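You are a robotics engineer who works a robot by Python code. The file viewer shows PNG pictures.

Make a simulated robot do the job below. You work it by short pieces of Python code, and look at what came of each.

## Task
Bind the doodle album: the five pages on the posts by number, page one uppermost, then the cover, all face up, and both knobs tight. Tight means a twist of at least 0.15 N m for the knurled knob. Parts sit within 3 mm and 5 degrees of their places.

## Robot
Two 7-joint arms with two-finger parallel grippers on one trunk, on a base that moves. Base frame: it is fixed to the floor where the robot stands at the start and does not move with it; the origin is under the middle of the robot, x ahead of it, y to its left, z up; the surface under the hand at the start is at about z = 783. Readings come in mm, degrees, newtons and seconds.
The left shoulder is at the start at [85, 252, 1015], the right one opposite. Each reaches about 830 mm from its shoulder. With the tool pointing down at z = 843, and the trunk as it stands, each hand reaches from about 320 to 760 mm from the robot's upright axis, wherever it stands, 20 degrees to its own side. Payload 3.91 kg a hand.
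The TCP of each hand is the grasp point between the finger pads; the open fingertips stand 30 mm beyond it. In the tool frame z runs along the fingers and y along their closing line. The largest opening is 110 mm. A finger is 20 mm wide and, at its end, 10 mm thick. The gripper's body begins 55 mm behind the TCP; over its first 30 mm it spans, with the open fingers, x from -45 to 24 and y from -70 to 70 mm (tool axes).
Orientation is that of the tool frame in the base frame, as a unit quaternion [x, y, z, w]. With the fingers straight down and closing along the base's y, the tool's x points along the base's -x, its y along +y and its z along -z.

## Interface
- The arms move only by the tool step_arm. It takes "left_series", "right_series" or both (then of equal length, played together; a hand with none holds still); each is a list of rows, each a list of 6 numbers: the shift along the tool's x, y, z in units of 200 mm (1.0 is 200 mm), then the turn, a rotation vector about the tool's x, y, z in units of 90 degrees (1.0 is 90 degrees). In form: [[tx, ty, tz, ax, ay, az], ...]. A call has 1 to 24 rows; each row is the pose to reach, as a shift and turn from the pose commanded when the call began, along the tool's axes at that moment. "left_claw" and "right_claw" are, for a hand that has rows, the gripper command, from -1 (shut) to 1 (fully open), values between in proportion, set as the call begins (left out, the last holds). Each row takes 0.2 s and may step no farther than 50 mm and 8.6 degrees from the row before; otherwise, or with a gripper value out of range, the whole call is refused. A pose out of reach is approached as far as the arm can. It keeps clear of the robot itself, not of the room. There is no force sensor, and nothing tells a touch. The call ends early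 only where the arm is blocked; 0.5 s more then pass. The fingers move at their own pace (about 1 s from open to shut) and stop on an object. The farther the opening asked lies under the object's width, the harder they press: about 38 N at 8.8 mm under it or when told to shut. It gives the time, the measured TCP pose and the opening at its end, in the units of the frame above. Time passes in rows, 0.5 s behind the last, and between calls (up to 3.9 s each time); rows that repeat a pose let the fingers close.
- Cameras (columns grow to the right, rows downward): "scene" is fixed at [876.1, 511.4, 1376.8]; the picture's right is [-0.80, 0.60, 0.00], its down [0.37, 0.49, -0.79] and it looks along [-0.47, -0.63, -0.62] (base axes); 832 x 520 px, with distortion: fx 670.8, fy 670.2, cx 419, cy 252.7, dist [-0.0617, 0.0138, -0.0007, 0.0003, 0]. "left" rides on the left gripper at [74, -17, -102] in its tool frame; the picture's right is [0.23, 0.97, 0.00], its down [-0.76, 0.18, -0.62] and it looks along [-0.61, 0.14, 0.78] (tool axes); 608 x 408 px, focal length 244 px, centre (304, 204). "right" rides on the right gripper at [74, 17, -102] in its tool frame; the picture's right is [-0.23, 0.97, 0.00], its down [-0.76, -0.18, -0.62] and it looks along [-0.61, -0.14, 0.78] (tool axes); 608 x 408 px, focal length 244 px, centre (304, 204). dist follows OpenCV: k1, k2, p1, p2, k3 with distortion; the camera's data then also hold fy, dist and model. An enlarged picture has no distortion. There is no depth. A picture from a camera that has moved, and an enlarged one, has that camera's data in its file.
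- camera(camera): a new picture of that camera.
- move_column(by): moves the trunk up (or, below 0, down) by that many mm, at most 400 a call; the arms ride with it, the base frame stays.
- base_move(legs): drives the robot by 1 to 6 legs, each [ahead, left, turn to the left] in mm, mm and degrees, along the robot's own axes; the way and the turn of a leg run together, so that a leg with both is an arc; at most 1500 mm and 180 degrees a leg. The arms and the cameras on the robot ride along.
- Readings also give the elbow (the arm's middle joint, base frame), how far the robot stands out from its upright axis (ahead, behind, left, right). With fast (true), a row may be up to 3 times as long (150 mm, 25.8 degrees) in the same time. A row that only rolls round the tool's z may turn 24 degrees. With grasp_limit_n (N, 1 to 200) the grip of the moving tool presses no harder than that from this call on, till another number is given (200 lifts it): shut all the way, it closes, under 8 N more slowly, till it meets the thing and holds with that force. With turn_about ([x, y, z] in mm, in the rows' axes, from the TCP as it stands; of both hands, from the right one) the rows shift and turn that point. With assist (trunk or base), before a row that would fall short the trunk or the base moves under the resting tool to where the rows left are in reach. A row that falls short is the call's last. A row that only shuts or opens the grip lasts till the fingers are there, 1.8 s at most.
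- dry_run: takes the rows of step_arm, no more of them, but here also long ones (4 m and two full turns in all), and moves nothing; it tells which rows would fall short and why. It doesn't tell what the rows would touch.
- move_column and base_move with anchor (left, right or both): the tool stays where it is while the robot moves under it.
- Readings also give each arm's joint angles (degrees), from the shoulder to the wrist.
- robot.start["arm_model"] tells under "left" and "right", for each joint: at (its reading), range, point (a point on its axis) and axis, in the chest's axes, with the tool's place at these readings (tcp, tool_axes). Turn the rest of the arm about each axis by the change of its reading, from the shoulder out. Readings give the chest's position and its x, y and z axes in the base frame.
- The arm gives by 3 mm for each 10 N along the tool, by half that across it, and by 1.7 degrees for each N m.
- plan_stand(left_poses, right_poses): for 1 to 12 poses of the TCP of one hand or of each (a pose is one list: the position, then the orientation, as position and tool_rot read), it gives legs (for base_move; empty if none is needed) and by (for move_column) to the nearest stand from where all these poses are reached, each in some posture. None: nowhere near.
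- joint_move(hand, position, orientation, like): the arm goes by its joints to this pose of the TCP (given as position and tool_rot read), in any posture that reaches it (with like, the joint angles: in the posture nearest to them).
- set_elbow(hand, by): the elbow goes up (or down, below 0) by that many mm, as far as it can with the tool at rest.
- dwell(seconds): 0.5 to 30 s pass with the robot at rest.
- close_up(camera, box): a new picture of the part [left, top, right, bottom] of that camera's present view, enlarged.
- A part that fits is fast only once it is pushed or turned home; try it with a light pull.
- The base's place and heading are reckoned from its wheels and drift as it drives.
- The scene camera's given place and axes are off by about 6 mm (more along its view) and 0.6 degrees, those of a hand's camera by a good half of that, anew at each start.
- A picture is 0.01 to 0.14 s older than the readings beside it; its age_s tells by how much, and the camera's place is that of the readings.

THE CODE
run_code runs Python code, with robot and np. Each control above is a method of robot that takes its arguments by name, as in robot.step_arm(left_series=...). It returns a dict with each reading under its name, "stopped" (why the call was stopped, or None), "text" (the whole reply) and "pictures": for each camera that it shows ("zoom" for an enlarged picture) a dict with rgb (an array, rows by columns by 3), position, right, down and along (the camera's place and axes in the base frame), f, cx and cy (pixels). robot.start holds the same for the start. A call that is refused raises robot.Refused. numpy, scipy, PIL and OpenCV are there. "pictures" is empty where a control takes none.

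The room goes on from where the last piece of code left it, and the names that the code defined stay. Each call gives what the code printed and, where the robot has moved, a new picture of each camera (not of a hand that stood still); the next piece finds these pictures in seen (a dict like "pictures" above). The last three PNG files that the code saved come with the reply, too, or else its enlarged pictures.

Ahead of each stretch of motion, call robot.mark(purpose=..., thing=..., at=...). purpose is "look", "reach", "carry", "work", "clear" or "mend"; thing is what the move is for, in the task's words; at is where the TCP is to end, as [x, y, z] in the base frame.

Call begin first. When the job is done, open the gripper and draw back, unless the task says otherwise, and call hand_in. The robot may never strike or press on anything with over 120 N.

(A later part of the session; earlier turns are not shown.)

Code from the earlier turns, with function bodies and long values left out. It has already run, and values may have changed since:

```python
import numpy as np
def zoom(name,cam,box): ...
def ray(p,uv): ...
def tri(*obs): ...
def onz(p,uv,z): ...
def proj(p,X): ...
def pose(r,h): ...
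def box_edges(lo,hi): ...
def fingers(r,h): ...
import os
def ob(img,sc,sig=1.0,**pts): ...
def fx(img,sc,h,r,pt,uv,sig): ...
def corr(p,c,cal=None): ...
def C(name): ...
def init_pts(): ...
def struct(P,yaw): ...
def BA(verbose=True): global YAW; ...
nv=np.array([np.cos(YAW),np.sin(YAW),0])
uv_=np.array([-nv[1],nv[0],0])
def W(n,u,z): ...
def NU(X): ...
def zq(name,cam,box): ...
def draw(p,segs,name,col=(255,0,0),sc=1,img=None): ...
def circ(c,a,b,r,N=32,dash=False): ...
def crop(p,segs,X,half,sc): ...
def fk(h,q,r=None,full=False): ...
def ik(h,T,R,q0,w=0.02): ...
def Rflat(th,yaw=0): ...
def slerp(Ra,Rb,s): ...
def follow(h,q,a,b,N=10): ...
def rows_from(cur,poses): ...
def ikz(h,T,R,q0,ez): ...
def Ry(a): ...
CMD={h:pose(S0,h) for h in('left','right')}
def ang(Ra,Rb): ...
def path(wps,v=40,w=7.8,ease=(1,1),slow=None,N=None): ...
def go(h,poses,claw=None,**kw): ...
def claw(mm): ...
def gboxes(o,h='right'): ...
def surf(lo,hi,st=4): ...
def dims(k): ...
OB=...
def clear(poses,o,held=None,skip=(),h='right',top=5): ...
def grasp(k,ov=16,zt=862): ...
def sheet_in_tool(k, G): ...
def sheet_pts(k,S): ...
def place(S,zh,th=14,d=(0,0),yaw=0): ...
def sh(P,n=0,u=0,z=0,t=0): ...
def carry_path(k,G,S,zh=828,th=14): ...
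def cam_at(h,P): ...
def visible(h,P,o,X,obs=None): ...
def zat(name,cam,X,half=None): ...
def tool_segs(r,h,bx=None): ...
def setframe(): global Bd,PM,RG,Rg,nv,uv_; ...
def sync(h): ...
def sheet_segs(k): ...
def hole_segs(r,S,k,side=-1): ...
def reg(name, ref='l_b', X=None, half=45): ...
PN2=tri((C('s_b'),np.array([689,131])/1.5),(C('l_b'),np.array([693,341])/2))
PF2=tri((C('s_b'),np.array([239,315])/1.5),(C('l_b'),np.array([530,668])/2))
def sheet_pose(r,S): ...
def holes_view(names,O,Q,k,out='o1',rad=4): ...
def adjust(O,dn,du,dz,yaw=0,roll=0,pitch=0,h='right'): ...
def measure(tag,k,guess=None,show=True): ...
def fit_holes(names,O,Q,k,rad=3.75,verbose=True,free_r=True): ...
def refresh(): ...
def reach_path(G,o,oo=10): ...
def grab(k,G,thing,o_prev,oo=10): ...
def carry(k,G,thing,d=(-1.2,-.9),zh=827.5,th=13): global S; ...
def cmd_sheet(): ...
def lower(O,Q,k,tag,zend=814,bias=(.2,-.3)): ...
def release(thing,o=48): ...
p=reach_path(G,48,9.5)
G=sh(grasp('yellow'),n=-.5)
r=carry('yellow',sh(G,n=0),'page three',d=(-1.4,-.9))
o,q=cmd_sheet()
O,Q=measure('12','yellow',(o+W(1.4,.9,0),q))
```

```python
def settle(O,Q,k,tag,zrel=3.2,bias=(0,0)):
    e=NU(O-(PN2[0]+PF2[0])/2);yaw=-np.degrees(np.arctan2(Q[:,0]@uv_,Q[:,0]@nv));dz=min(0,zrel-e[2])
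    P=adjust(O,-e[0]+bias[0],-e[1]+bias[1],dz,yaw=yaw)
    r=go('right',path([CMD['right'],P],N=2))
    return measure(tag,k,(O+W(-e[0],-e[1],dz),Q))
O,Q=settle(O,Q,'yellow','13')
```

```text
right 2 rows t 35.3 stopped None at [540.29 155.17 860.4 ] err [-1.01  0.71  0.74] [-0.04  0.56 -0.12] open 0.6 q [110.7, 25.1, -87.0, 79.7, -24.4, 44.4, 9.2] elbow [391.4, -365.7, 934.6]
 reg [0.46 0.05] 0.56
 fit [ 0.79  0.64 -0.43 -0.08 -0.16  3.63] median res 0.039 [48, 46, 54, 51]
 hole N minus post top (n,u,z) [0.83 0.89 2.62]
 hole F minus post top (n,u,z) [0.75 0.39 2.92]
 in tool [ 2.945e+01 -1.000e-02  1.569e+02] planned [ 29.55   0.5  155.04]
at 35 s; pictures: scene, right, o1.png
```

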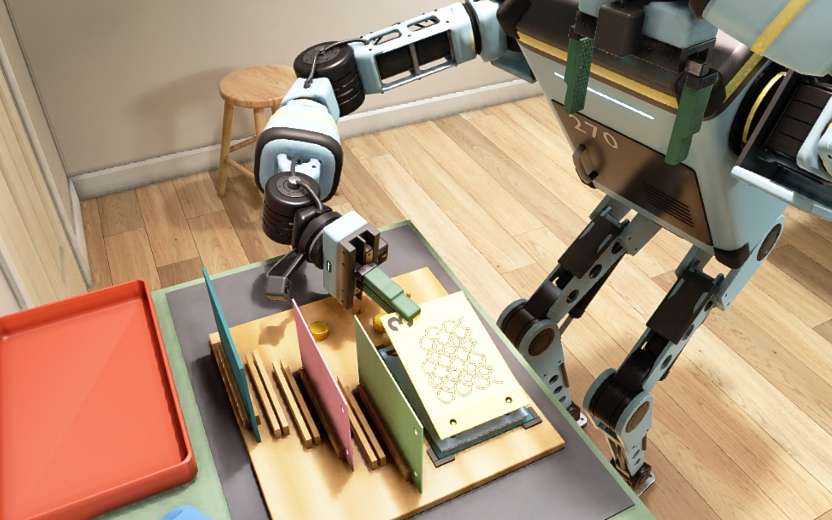

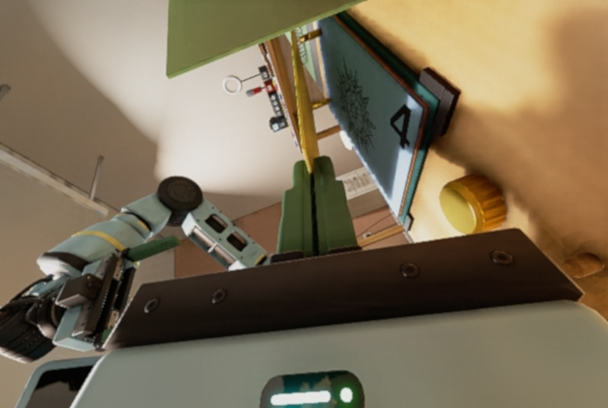

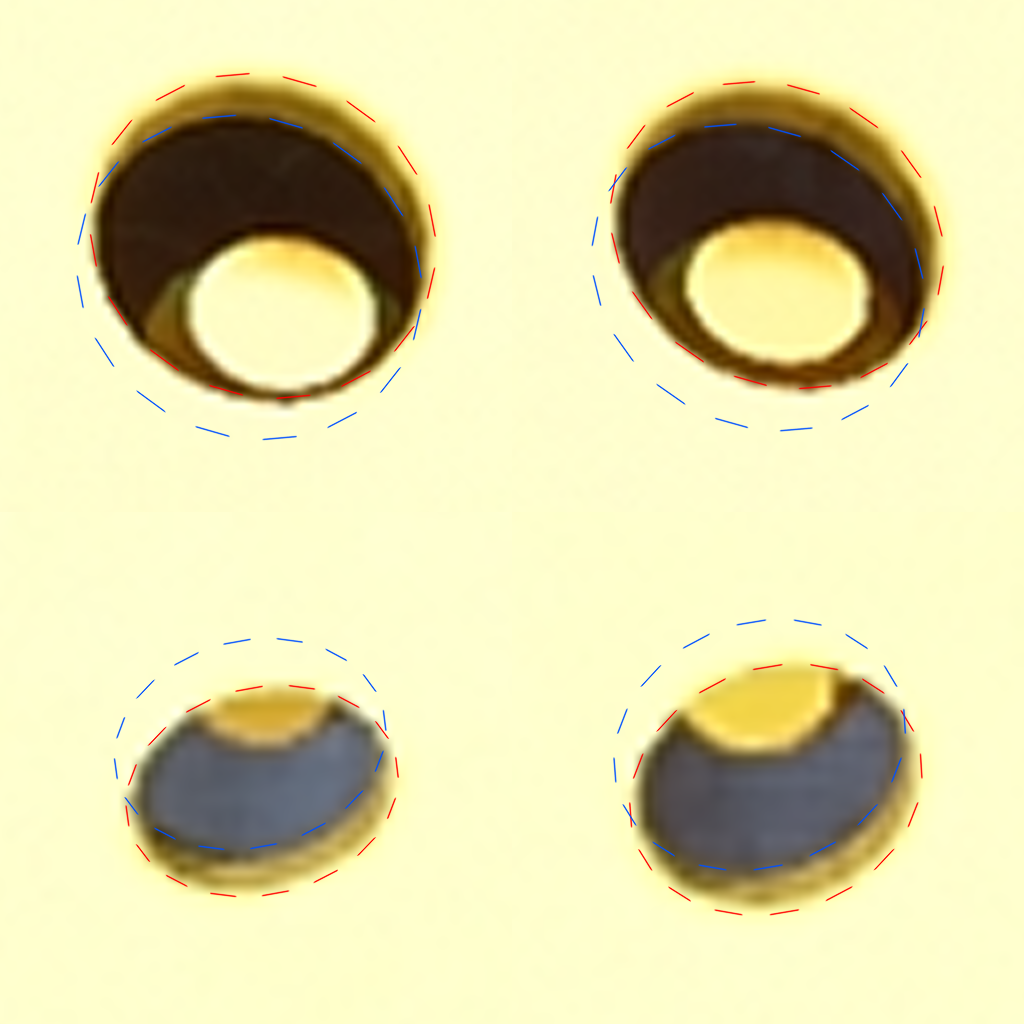

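```python
O,Q=lower(O,Q,'yellow','14',bias=(.45,0));draw('s14',[],'o2',sc=1)
```

```text
corr [0.79 0.64 2.77] 0.33 -10.9
   clear: [(('body', 'pegB'), (6.0, 0)), (('body', 'board'), (10.0, 0))]
right 5 rows t 36.7 stopped None at [540.9  152.54 849.7 ] err [-0.95 -1.44  0.91] [ 0.13  0.4  -0.12] open 0.6 q [109.3, 24.6, -86.7, 78.2, -24.4, 45.6, 7.7] elbow [387.4, -360.0, 932.5]
 reg [ 0.27 -0.02] 0.58
 fit [ 0.24 -0.34  1.07  0.48  0.09  3.85] median res 0.063 [49, 51, 48, 48]
 hole N minus post top (n,u,z) [ 0.28 -0.36 -7.13]
 hole F minus post top (n,u,z) [ 0.2  -0.32 -6.93]
 in tool [ 30.18  -0.82 158.37] planned [ 29.55   0.5  155.04]
at 37 s; pictures: scene, right, o1.png, o2.png
```

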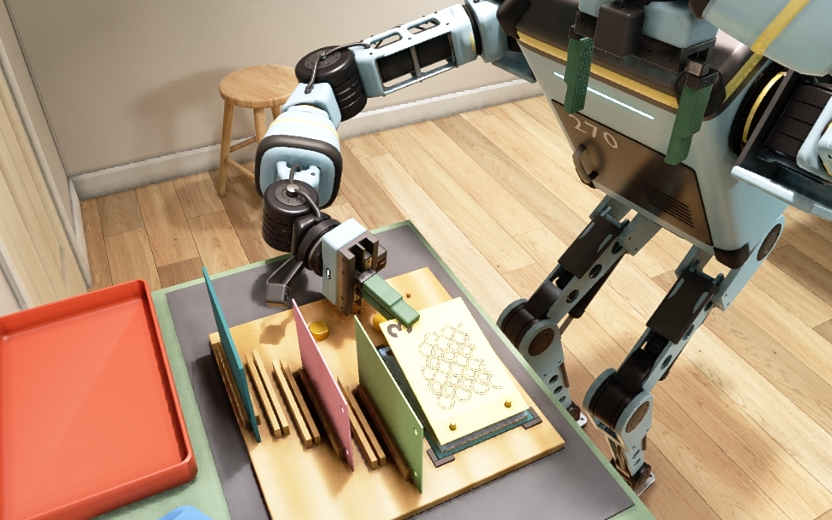

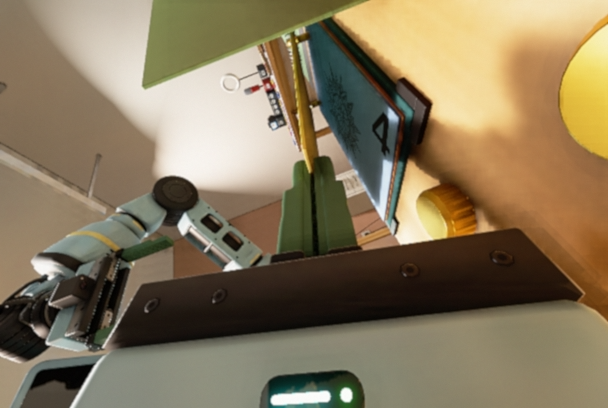

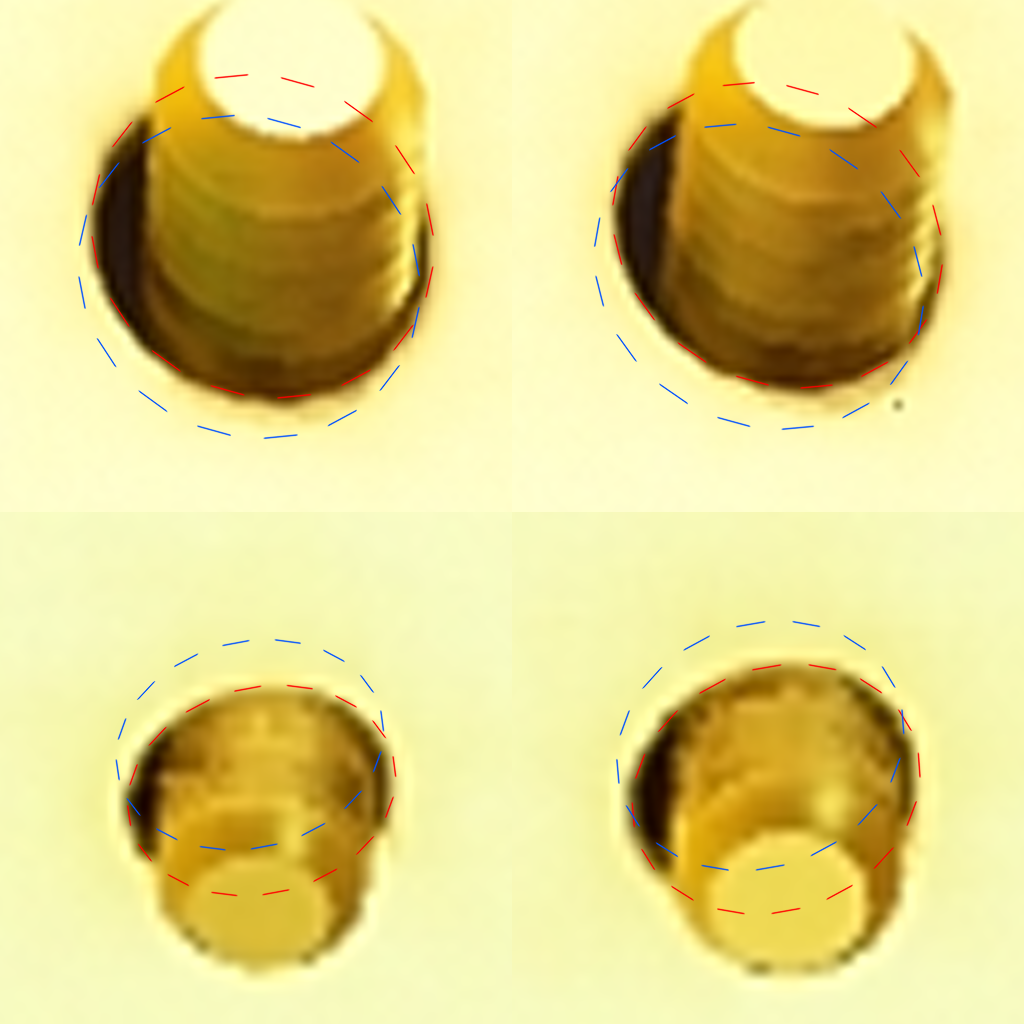

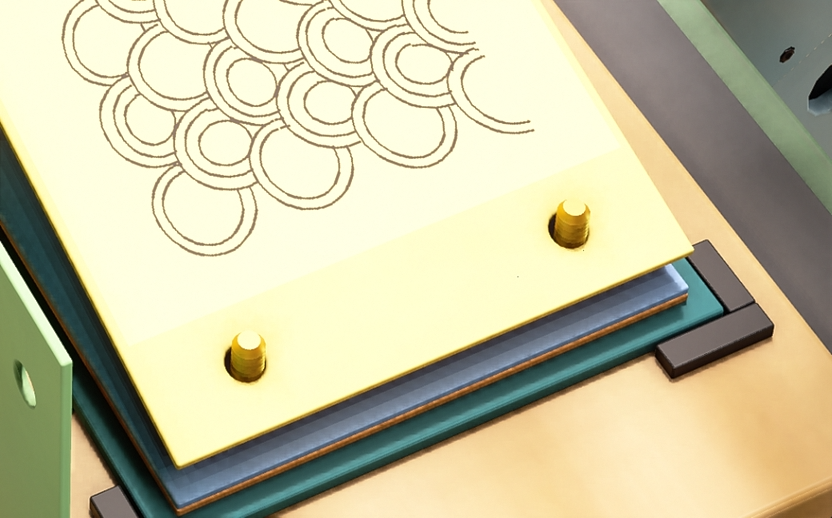

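```python
r=release('page three',46)
G=grasp('green');p=reach_path(G,46)
for P in p: print(NU(P[0]),round(ang(P[1],G[1]),1))
```

```text
clear: [(('mid1', 'k1'), (4.4, 3)), (('tip1', 'k1'), (5.7, 4)), (('body', 'pegB'), (5.8, 1))]
right 5 rows t 38.5 stopped None at [545.63 125.34 849.  ] err [-1.22  1.37  0.21] [ 0.29  0.39 -0.13] open 45.6 q [108.6, 28.6, -85.9, 80.2, -24.2, 47.7, 6.9] elbow [379.3, -385.2, 929.4]
 rows 17
   clear: [(('tip1', 'k1'), (10.6, 0)), (('mid1', 'k1'), (11.2, 0)), (('body', 'board'), (18.2, 0))]
   clear: [(('tip1', 'green'), (4.0, 11)), (('tip-1', 'green'), (4.0, 13)), (('body', 'pink'), (8.6, 13)), (('mid1', 'green'), (9.6, 13)), (('mid-1', 'green'), (9.6, 13)), (('hold1', 'pink'), (28.0, 13)), (('mid1', 'pink'), (29.0, 9))]
every row is in reach
[548.52 123.66 854.83] 87.2
[551.79 123.07 865.26] 80.7
[556.02 122.45 871.37] 73.0
[560.54 121.8  875.79] 65.3
[565.29 121.14 879.66] 57.6
[570.23 120.49 882.93] 49.9
[575.29 119.91 885.57] 42.2
[580.45 119.44 887.52] 34.5
[585.65 119.12 888.77] 26.8
[590.84 118.98 889.25] 19.1
[596.1  122.12 888.88] 11.4
[601.47 131.67 887.57] 3.7
[604.06 149.99 884.17] 0.0
[604.06 159.77 880.7 ] 0.0
[604.06 169.45 876.95] 0.0
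[604.06 177.66 873.75] 0.0
[604.06 181.54 872.26] 0.0
at 39 s; pictures: scene, right, o2.png
```

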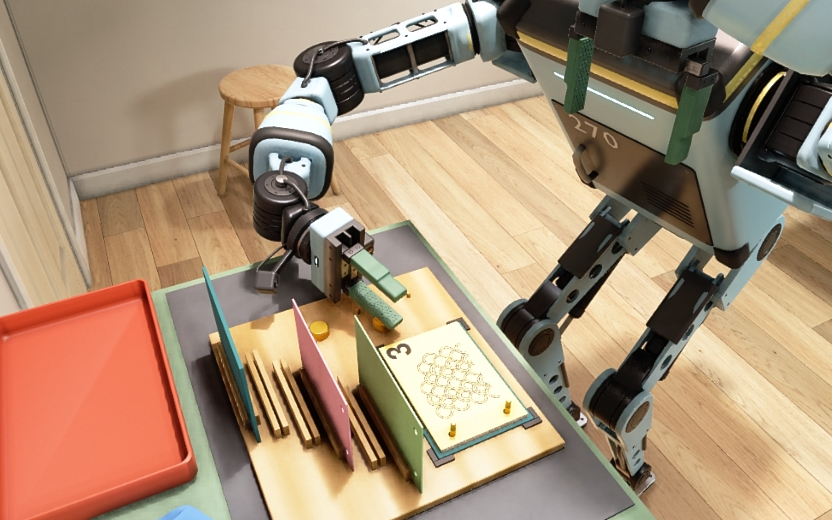

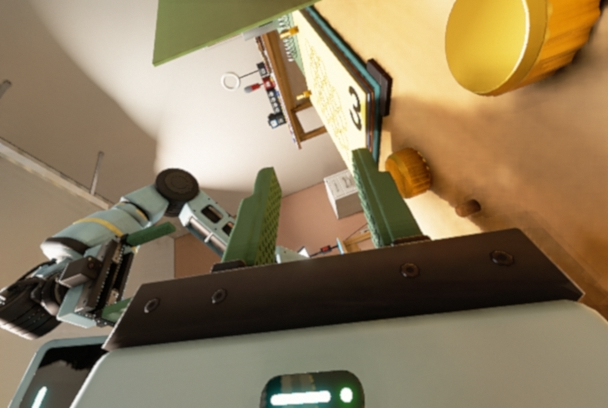

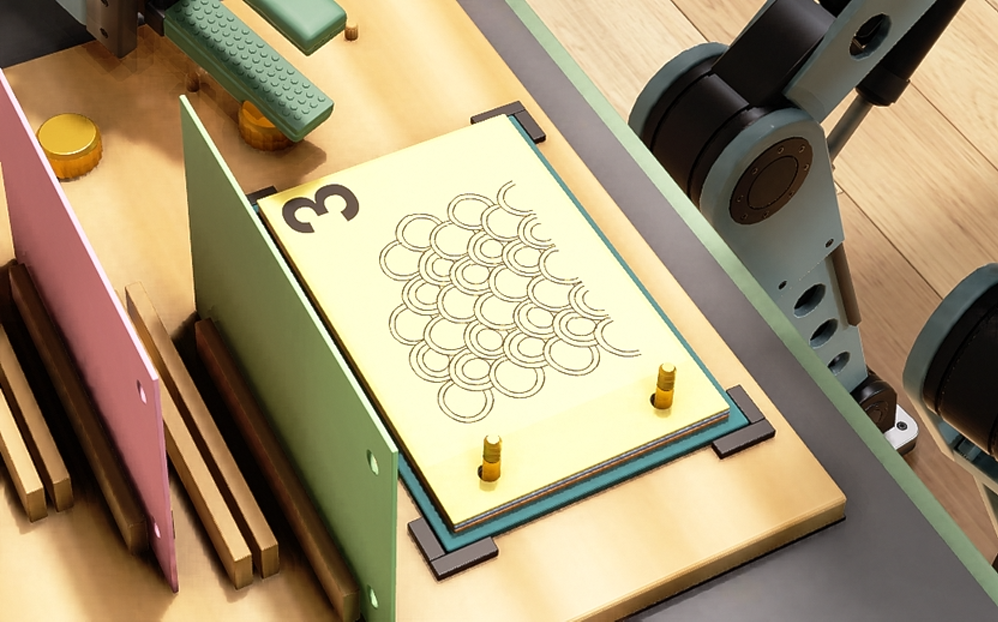

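```python
def carry_path(k,G,S,zh=828,th=14):
    Pl=place(S,zh,th);a=sh(G,z=24);D=Pl[0]-G[0];dn,du=D@nv,D@uv_
    b=(G[0]+W(.12*dn,.1*du,50),slerp(G[1],place(S,zh,0)[1],.15))
    c=(G[0]+W(.5*dn,.5*du,58),slerp(G[1],place(S,zh,5)[1],.55))
    dd=(Pl[0]+W(-.08*dn,-.08*du,42),slerp(G[1],place(S,zh,10)[1],.9))
    e=sh(Pl,z=18)
    return [G,a,b,c,dd,e,Pl]
OBs=dict(OB)
for k in('green','pink','cover'):
    Gk=grasp(k);Sk=sheet_in_tool(k,Gk);p=path(carry_path(k,Gk,Sk,827.5,13),v=42,w=7.8,slow={0:2,5:2.4});print(k,len(p))
    clear(p[2:-2],2,sheet_pts(k,Sk),skip=(k,),top=6)
    print(robot.dry_run(right_series=rows_from(CMD['right'],[sh(Gk,t=-30),Gk]+p))['text'])
    del OB[k]
OB.clear();OB.update(OBs)
```

```text
green 16
   clear: [(('body', 'pink'), (22.7, 0)), (('held', 'postN'), (27.8, 11)), (('held', 'postF'), (28.6, 11)), (('held', 'railgreen'), (34.3, 0)), (('cam', 'pink'), (35.5, 11)), (('cam', 'cover'), (39.6, 9))]
every row is in reach
pink 16
   clear: [(('body', 'cover'), (26.6, 0)), (('held', 'postN'), (27.7, 11)), (('held', 'postF'), (28.5, 11)), (('cam', 'cover'), (32.5, 9)), (('held', 'railblue'), (34.1, 0)), (('held', 'railpink'), (34.9, 0))]
every row is in reach
cover 16
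   clear: [(('held', 'postN'), (26.7, 11)), (('held', 'postF'), (27.4, 11)), (('held', 'railyellow'), (33.9, 0)), (('held', 'railcover'), (36.1, 0)), (('held', 'railorange'), (37.2, 0)), (('held', 'stack'), (42.2, 11))]
every row is in reach
at 39 s; pictures: scene
```

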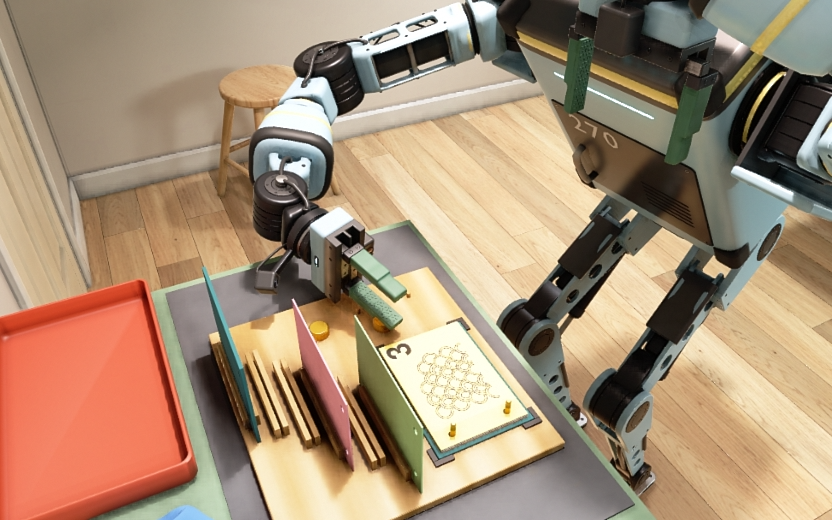

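```python
def carry_path(k,G,S,zh=828,th=14):
    Pl=place(S,zh,th);a=sh(G,z=30);D=Pl[0]-G[0];dn,du=D@nv,D@uv_
    b=(G[0]+W(.12*dn,.1*du,48),slerp(G[1],place(S,zh,0)[1],.15))
    c=(G[0]+W(.5*dn,.5*du,54),slerp(G[1],place(S,zh,5)[1],.55))
    dd=(Pl[0]+W(-.08*dn,-.08*du,40),slerp(G[1],place(S,zh,10)[1],.9))
    e=sh(Pl,z=18)
    return [G,a,b,c,dd,e,Pl]
G=sh(grasp('green'),n=-.4)
r=grab('green',G,'page two',46,10)
assert .3<r['right_opening']<3
os.replace('o1.png','o3.png')
r=carry('green',G,'page two',d=(-.6,-1.0))
o,q=cmd_sheet();O,Q=measure('15','green',(o+W(.6,1.0,0),q))
```

```text
rows 17
   clear: [(('tip1', 'k1'), (10.6, 0)), (('mid1', 'k1'), (11.2, 0)), (('body', 'board'), (18.2, 0))]
   clear: [(('tip1', 'green'), (3.6, 13)), (('tip-1', 'green'), (4.4, 13)), (('body', 'pink'), (8.6, 13)), (('mid1', 'green'), (9.5, 13)), (('mid-1', 'green'), (9.8, 13)), (('hold1', 'pink'), (28.4, 13)), (('mid1', 'pink'), (29.4, 9))]
every row is in reach
right 17 rows t 42.4 stopped None at [604.15 182.06 872.9 ] err [0.49 0.52 0.64] [-0.14  0.09  0.09] open 9.6 q [110.2, 21.7, -80.2, 78.5, -58.1, 31.4, -49.9] elbow [395.6, -350.1, 936.7]
right 1 rows t 42.9 stopped None at [604.13 182.16 872.8 ] err [0.47 0.62 0.54] [-0.14  0.09  0.09] open 0.9 q [110.2, 21.7, -80.2, 78.5, -58.1, 31.5, -49.9] elbow [395.6, -350.1, 936.7]
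 rows 16
   clear: [(('held', 'postN'), (3.4, 15)), (('held', 'postF'), (3.4, 15)), (('body', 'pink'), (11.8, 0)), (('held', 'railblue'), (14.0, 0)), (('held', 'stack'), (19.4, 15))]
every row is in reach
right 16 rows t 46.5 stopped None at [539.68 154.65 862.5 ] err [ 0.68 -0.75 -0.44] [-0.06  0.28 -0.18] open 0.9 q [109.9, 25.1, -85.9, 79.8, -25.8, 44.6, 10.2] elbow [388.1, -368.1, 936.7]
 reg [ 0.25 -0.1 ] 0.59
 fit [-0.8  -0.99  0.12 -0.22 -0.19  3.67] median res 0.043 [63, 62, 52, 48]
 hole N minus post top (n,u,z) [-0.72 -0.84  5.42]
 hole F minus post top (n,u,z) [-0.8  -1.17  5.63]
 in tool [ 28.15  -0.39 156.05] planned [ 29.55   0.4  155.04]
at 47 s; pictures: scene, right, o3.png, o1.png
```

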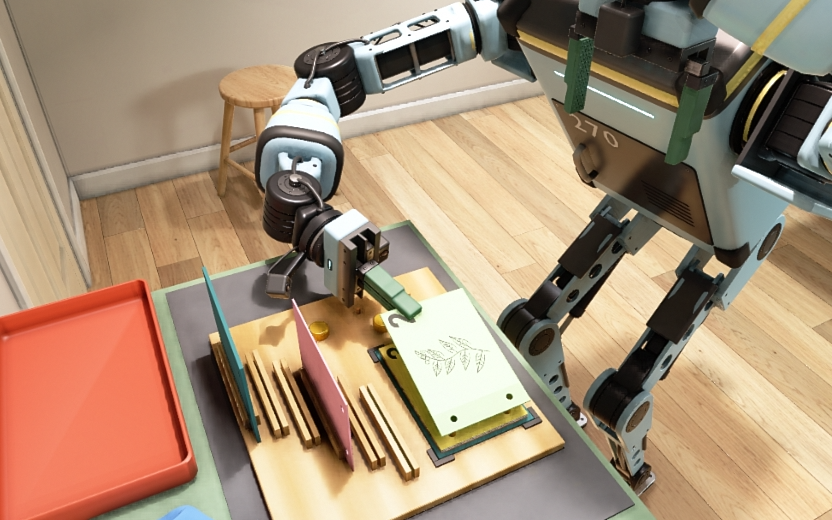

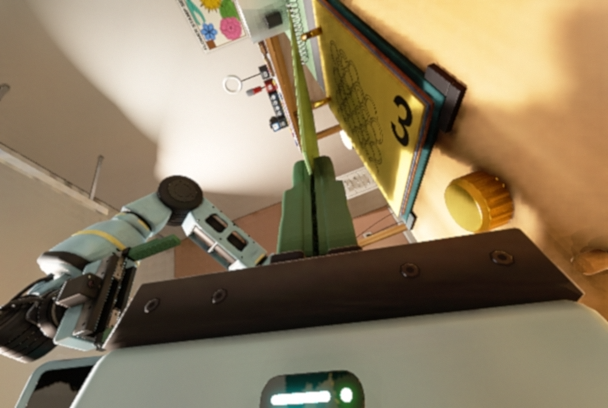

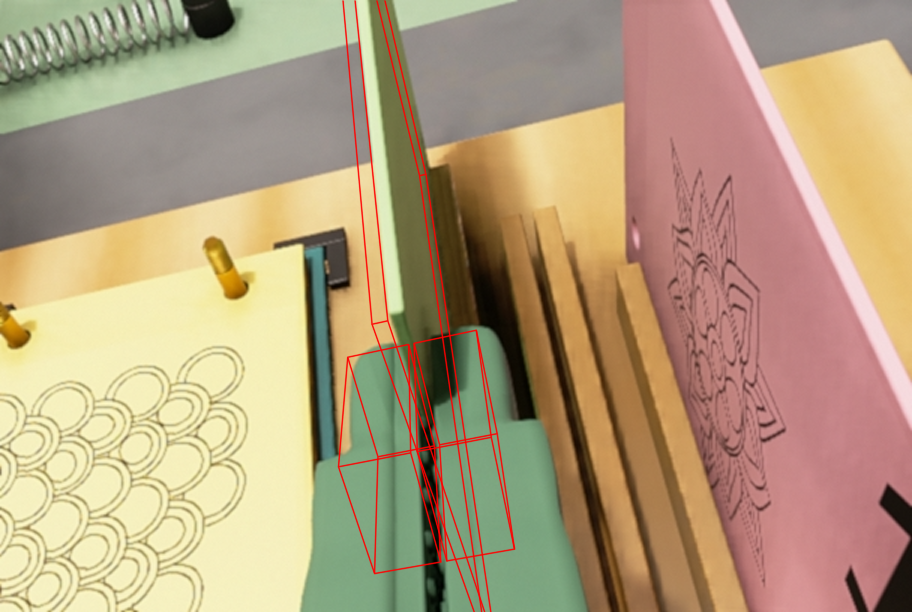

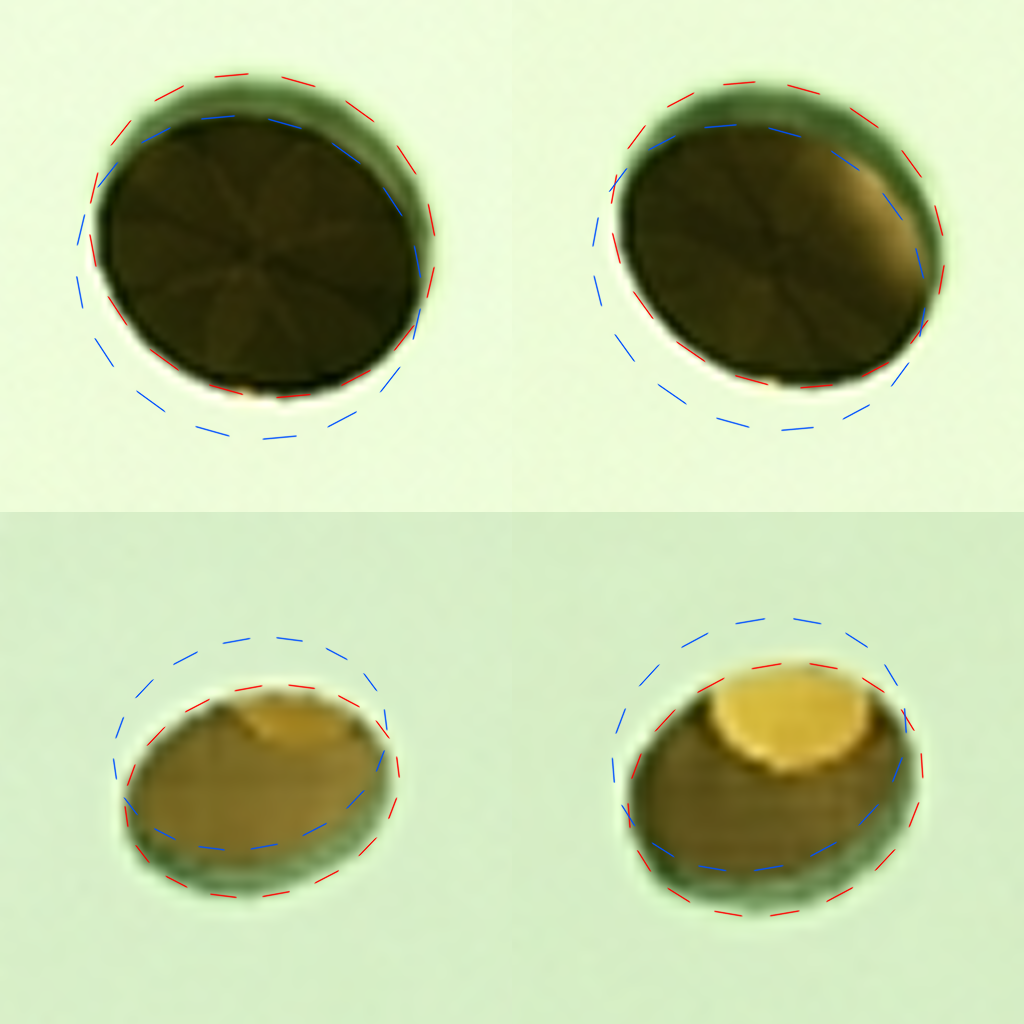

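```python
O,Q=lower(O,Q,'green','16',bias=(.2,-.4));draw('s16',[],'o1',sc=1)
```

```text
corr [-0.76 -1.    5.52] 0.18 -13.6
   clear: [(('body', 'pegB'), (7.0, 0)), (('body', 'board'), (10.5, 0))]
right 5 rows t 48.0 stopped None at [539.02 156.96 849.9 ] err [-1.41  0.89  0.59] [-0.05  0.3  -0.16] open 0.9 q [108.5, 24.3, -85.8, 78.5, -26.0, 45.1, 8.7] elbow [388.2, -364.9, 925.6]
 reg [ 0.69 -0.11] 0.54
 fit [-0.55  0.36  1.02  0.15 -0.02  3.89] median res 0.054 [51, 51, 50, 48]
 hole N minus post top (n,u,z) [-0.51  0.43 -7.2 ]
 hole F minus post top (n,u,z) [-0.59  0.28 -6.96]
 in tool [ 29.08  -0.18 154.81] planned [ 29.55   0.4  155.04]
at 48 s; pictures: scene, right, o1.png
```

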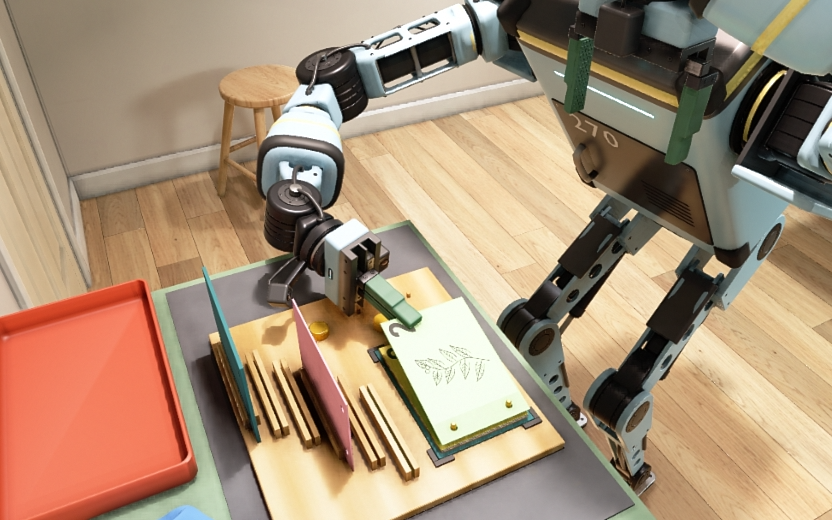

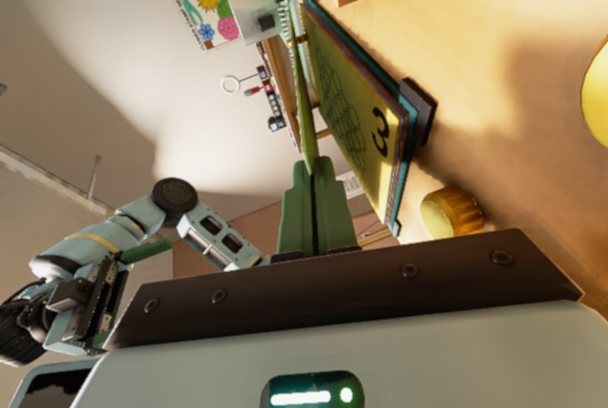

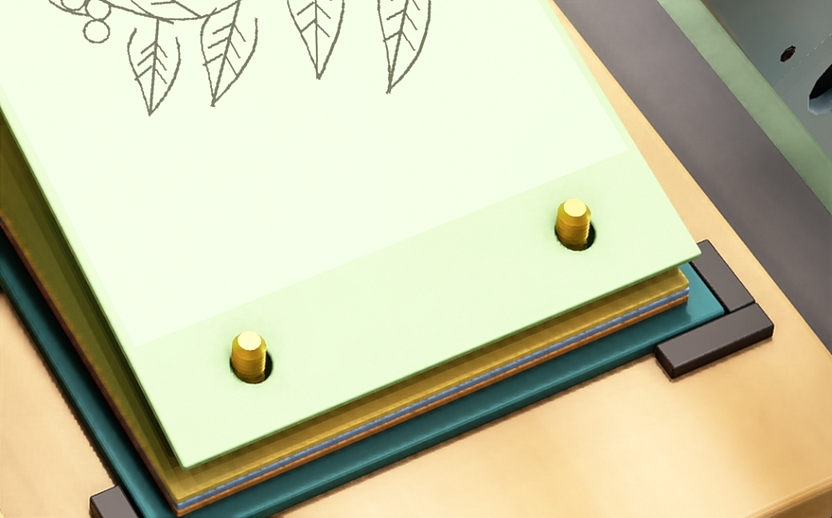

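```python
r=release('page two',46)
G=sh(grasp('pink'),n=-.4);p=reach_path(G,46)
```

```text
clear: [(('mid1', 'k1'), (4.9, 3)), (('tip1', 'stack'), (5.7, 0)), (('body', 'pegB'), (6.1, 1))]
right 5 rows t 49.8 stopped None at [543.79 128.04 850.6 ] err [-1.65  1.97  1.29] [-0.06  0.23 -0.25] open 45.9 q [108.4, 28.4, -86.2, 80.2, -24.4, 47.1, 6.9] elbow [380.7, -384.8, 932.5]
 rows 17
   clear: [(('tip1', 'k1'), (11.1, 0)), (('mid1', 'k1'), (11.7, 0)), (('body', 'board'), (18.7, 0))]
   clear: [(('tip1', 'pink'), (3.6, 11)), (('tip-1', 'pink'), (4.4, 13)), (('mid1', 'pink'), (9.5, 13)), (('mid-1', 'pink'), (9.8, 13)), (('body', 'cover'), (18.6, 11)), (('cam', 'cover'), (27.7, 1)), (('body', 'board'), (40.6, 0))]
every row is in reach
at 50 s; pictures: scene, right, o2.png
```

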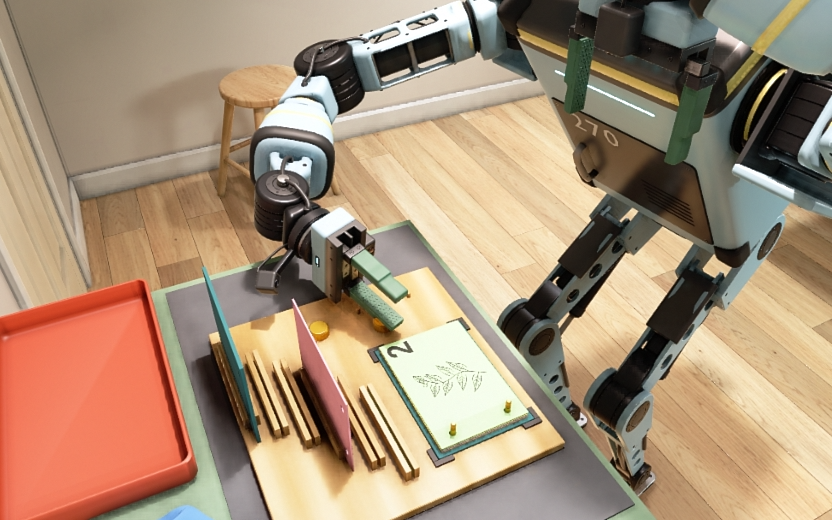

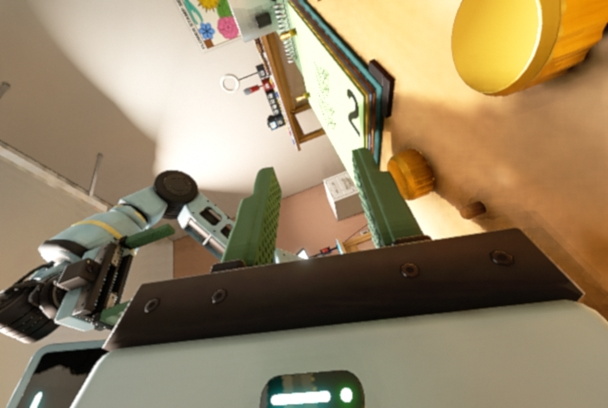

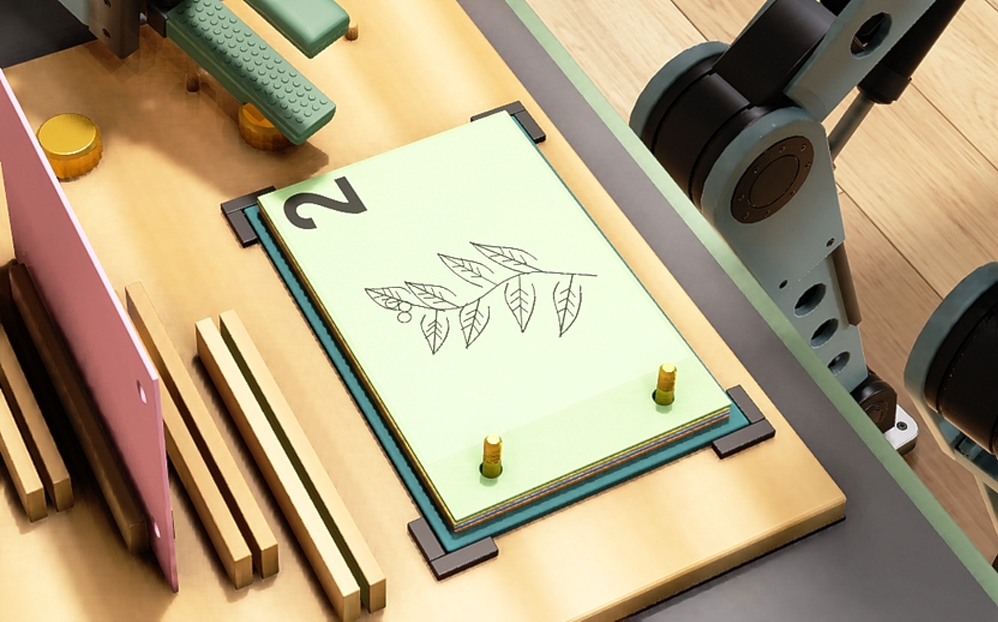

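```python
r=grab('pink',G,'page one',46,10)
assert .3<r['right_opening']<3
os.replace('o1.png','o3.png')
r=carry('pink',G,'page one',d=(-.1,-.9))
o,q=cmd_sheet();O,Q=measure('17','pink',(o+W(.1,.9,0),q))
```

```text
rows 17
   clear: [(('tip1', 'k1'), (11.1, 0)), (('mid1', 'k1'), (11.7, 0)), (('body', 'board'), (18.7, 0))]
   clear: [(('tip1', 'pink'), (3.6, 11)), (('tip-1', 'pink'), (4.4, 13)), (('mid1', 'pink'), (9.5, 13)), (('mid-1', 'pink'), (9.8, 13)), (('body', 'cover'), (18.6, 11)), (('cam', 'cover'), (27.7, 1)), (('body', 'board'), (40.6, 0))]
every row is in reach
right 17 rows t 53.5 stopped None at [651.88 129.45 874.1 ] err [-1.82 -0.19  1.84] [-0.27 -0.12 -0.03] open 10.0 q [108.0, 24.1, -73.6, 70.4, -53.2, 41.7, -60.0] elbow [387.5, -362.7, 930.7]
right 1 rows t 54.1 stopped None at [653.94 128.83 873.9 ] err [ 0.24 -0.81  1.64] [-0.27 -0.12 -0.03] open 0.6 q [108.0, 24.1, -73.6, 70.2, -53.1, 41.9, -60.2] elbow [387.5, -362.7, 930.7]
 rows 16
   clear: [(('held', 'postN'), (3.4, 15)), (('held', 'postF'), (3.4, 15)), (('held', 'railblue'), (14.1, 0)), (('held', 'railorange'), (14.1, 0)), (('held', 'stack'), (17.4, 15))]
every row is in reach
right 16 rows t 57.7 stopped None at [538.51 156.97 863.4 ] err [-0.98  1.47  0.46] [-0.05  0.18  0.05] open 0.6 q [110.1, 24.9, -86.4, 79.8, -25.1, 44.5, 9.8] elbow [390.1, -364.1, 935.5]
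 reg [ 0.6  -0.19] 0.54
 fit [-0.86  0.72 -0.16 -0.32 -0.08  3.64] median res 0.076 [56, 57, 54, 52]
 hole N minus post top (n,u,z) [-0.77  0.94  5.2 ]
 hole F minus post top (n,u,z) [-0.85  0.47  5.29]
 in tool [ 29.37   0.82 155.32] planned [ 29.55   0.4  155.04]
at 58 s; pictures: scene, right, o3.png, o1.png
```

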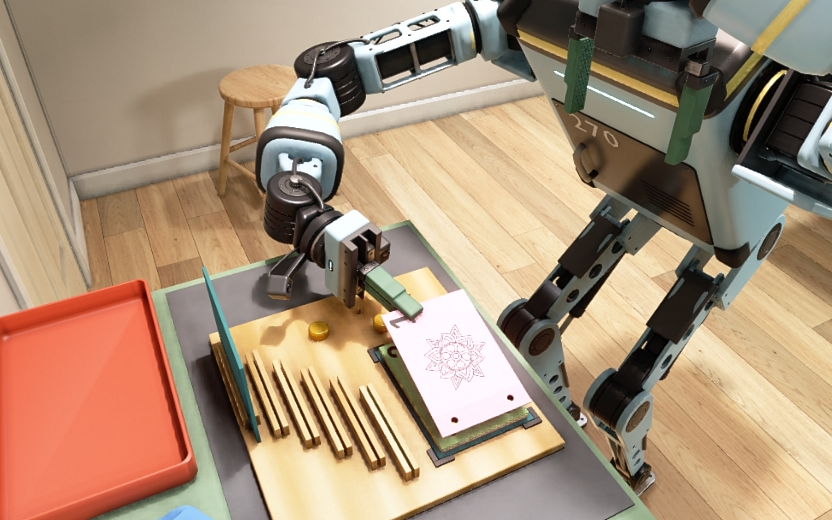

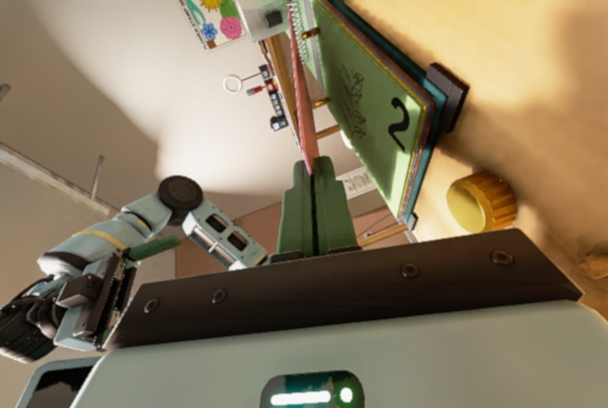

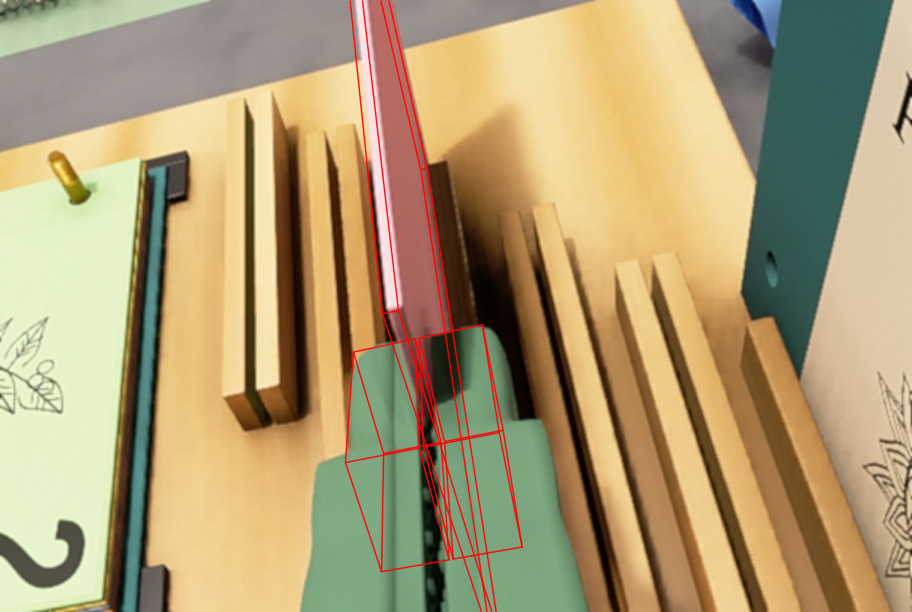

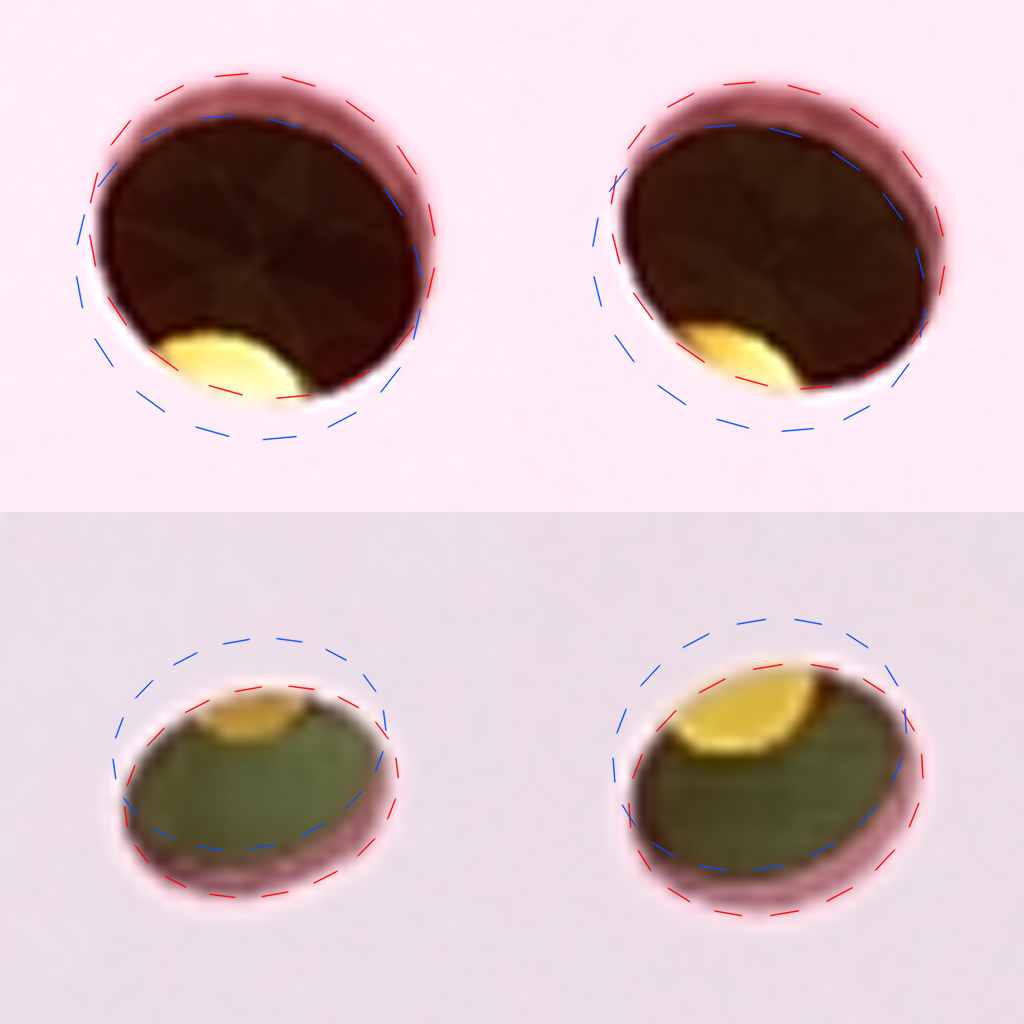

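```python
O,Q=lower(O,Q,'pink','18',bias=(.4,-.2));draw('s18',[],'o1',sc=1)
```

```text
corr [-0.81  0.71  5.24] 0.3 -13.3
   clear: [(('body', 'pegB'), (7.0, 0)), (('body', 'board'), (10.8, 0))]
right 5 rows t 59.1 stopped None at [539.78 155.17 850.2 ] err [-1.74  0.45  0.61] [ 0.03  0.32 -0.07] open 0.6 q [108.6, 24.4, -86.1, 78.1, -25.2, 45.4, 8.1] elbow [387.8, -362.1, 930.6]
 reg [0.51 0.26] 0.52
 fit [ 1.13 -0.1   0.94  0.16  0.02  3.85] median res 0.06 [52, 53, 45, 45]
 hole N minus post top (n,u,z) [ 1.17  0.04 -7.2 ]
 hole F minus post top (n,u,z) [ 1.09 -0.25 -7.12]
 in tool [3.0690e+01 7.0000e-02 1.5574e+02] planned [ 29.55   0.4  155.04]
at 59 s; pictures: scene, right, o1.png
```

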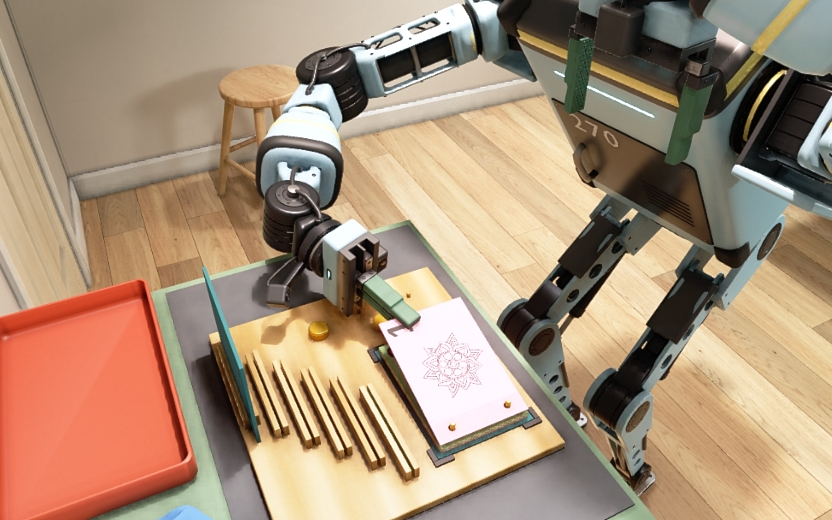

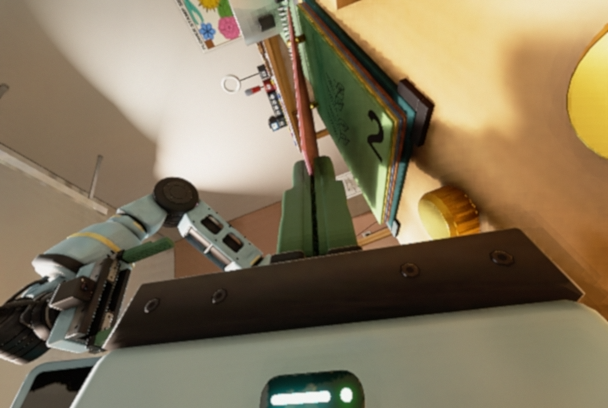

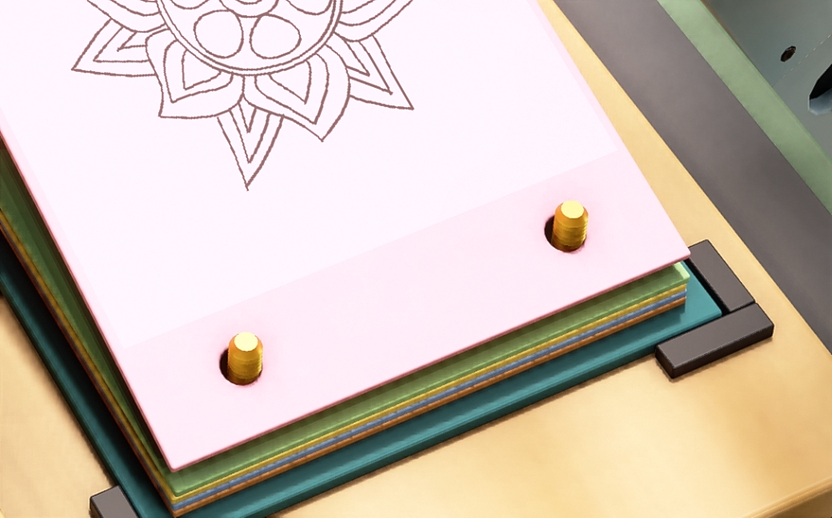

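```python
r=release('page one',44)
G=sh(grasp('cover',ov=17),n=-.4);p=reach_path(G,44,13)
Sc=sheet_in_tool('cover',G)
for th in(10.5,11,11.5):
    P=place(Sc,817.5,th);clear([P,sh(P,u=-30,n=5)],42,skip=('cover',),top=4)
```

```text
clear: [(('tip1', 'stack'), (5.0, 0)), (('mid1', 'k1'), (6.2, 3)), (('body', 'pegB'), (6.4, 1))]
right 5 rows t 60.9 stopped None at [545.05 125.23 851.3 ] err [-1.47  0.5   1.71] [ 0.03  0.32 -0.07] open 44.1 q [108.2, 28.6, -85.4, 80.3, -25.1, 47.5, 7.7] elbow [381.9, -382.3, 931.6]
 rows 17
   clear: [(('tip1', 'k1'), (11.1, 0)), (('mid1', 'k1'), (13.1, 0)), (('body', 'board'), (19.0, 0))]
   clear: [(('tip1', 'cover'), (4.1, 11)), (('tip-1', 'cover'), (4.9, 13)), (('mid1', 'cover'), (8.8, 13)), (('mid-1', 'cover'), (9.2, 13)), (('tip1', 'railcover'), (45.8, 13)), (('tip-1', 'railcover'), (45.8, 13)), (('cam', 'cover'), (46.7, 0))]
every row is in reach
   clear: [(('body', 'pegB'), (1.4, 0)), (('tip1', 'stack'), (2.3, 0)), (('mid1', 'k1'), (4.2, 1)), (('body', 'board'), (5.7, 1))]
   clear: [(('body', 'pegB'), (3.3, 0)), (('tip1', 'stack'), (3.4, 0)), (('mid1', 'k1'), (5.6, 1)), (('body', 'board'), (7.5, 0))]
   clear: [(('tip1', 'stack'), (4.6, 0)), (('body', 'pegB'), (5.2, 0)), (('mid1', 'k1'), (7.0, 1)), (('tip1', 'k1'), (8.7, 1))]
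at 61 s; pictures: scene, right, o2.png
```

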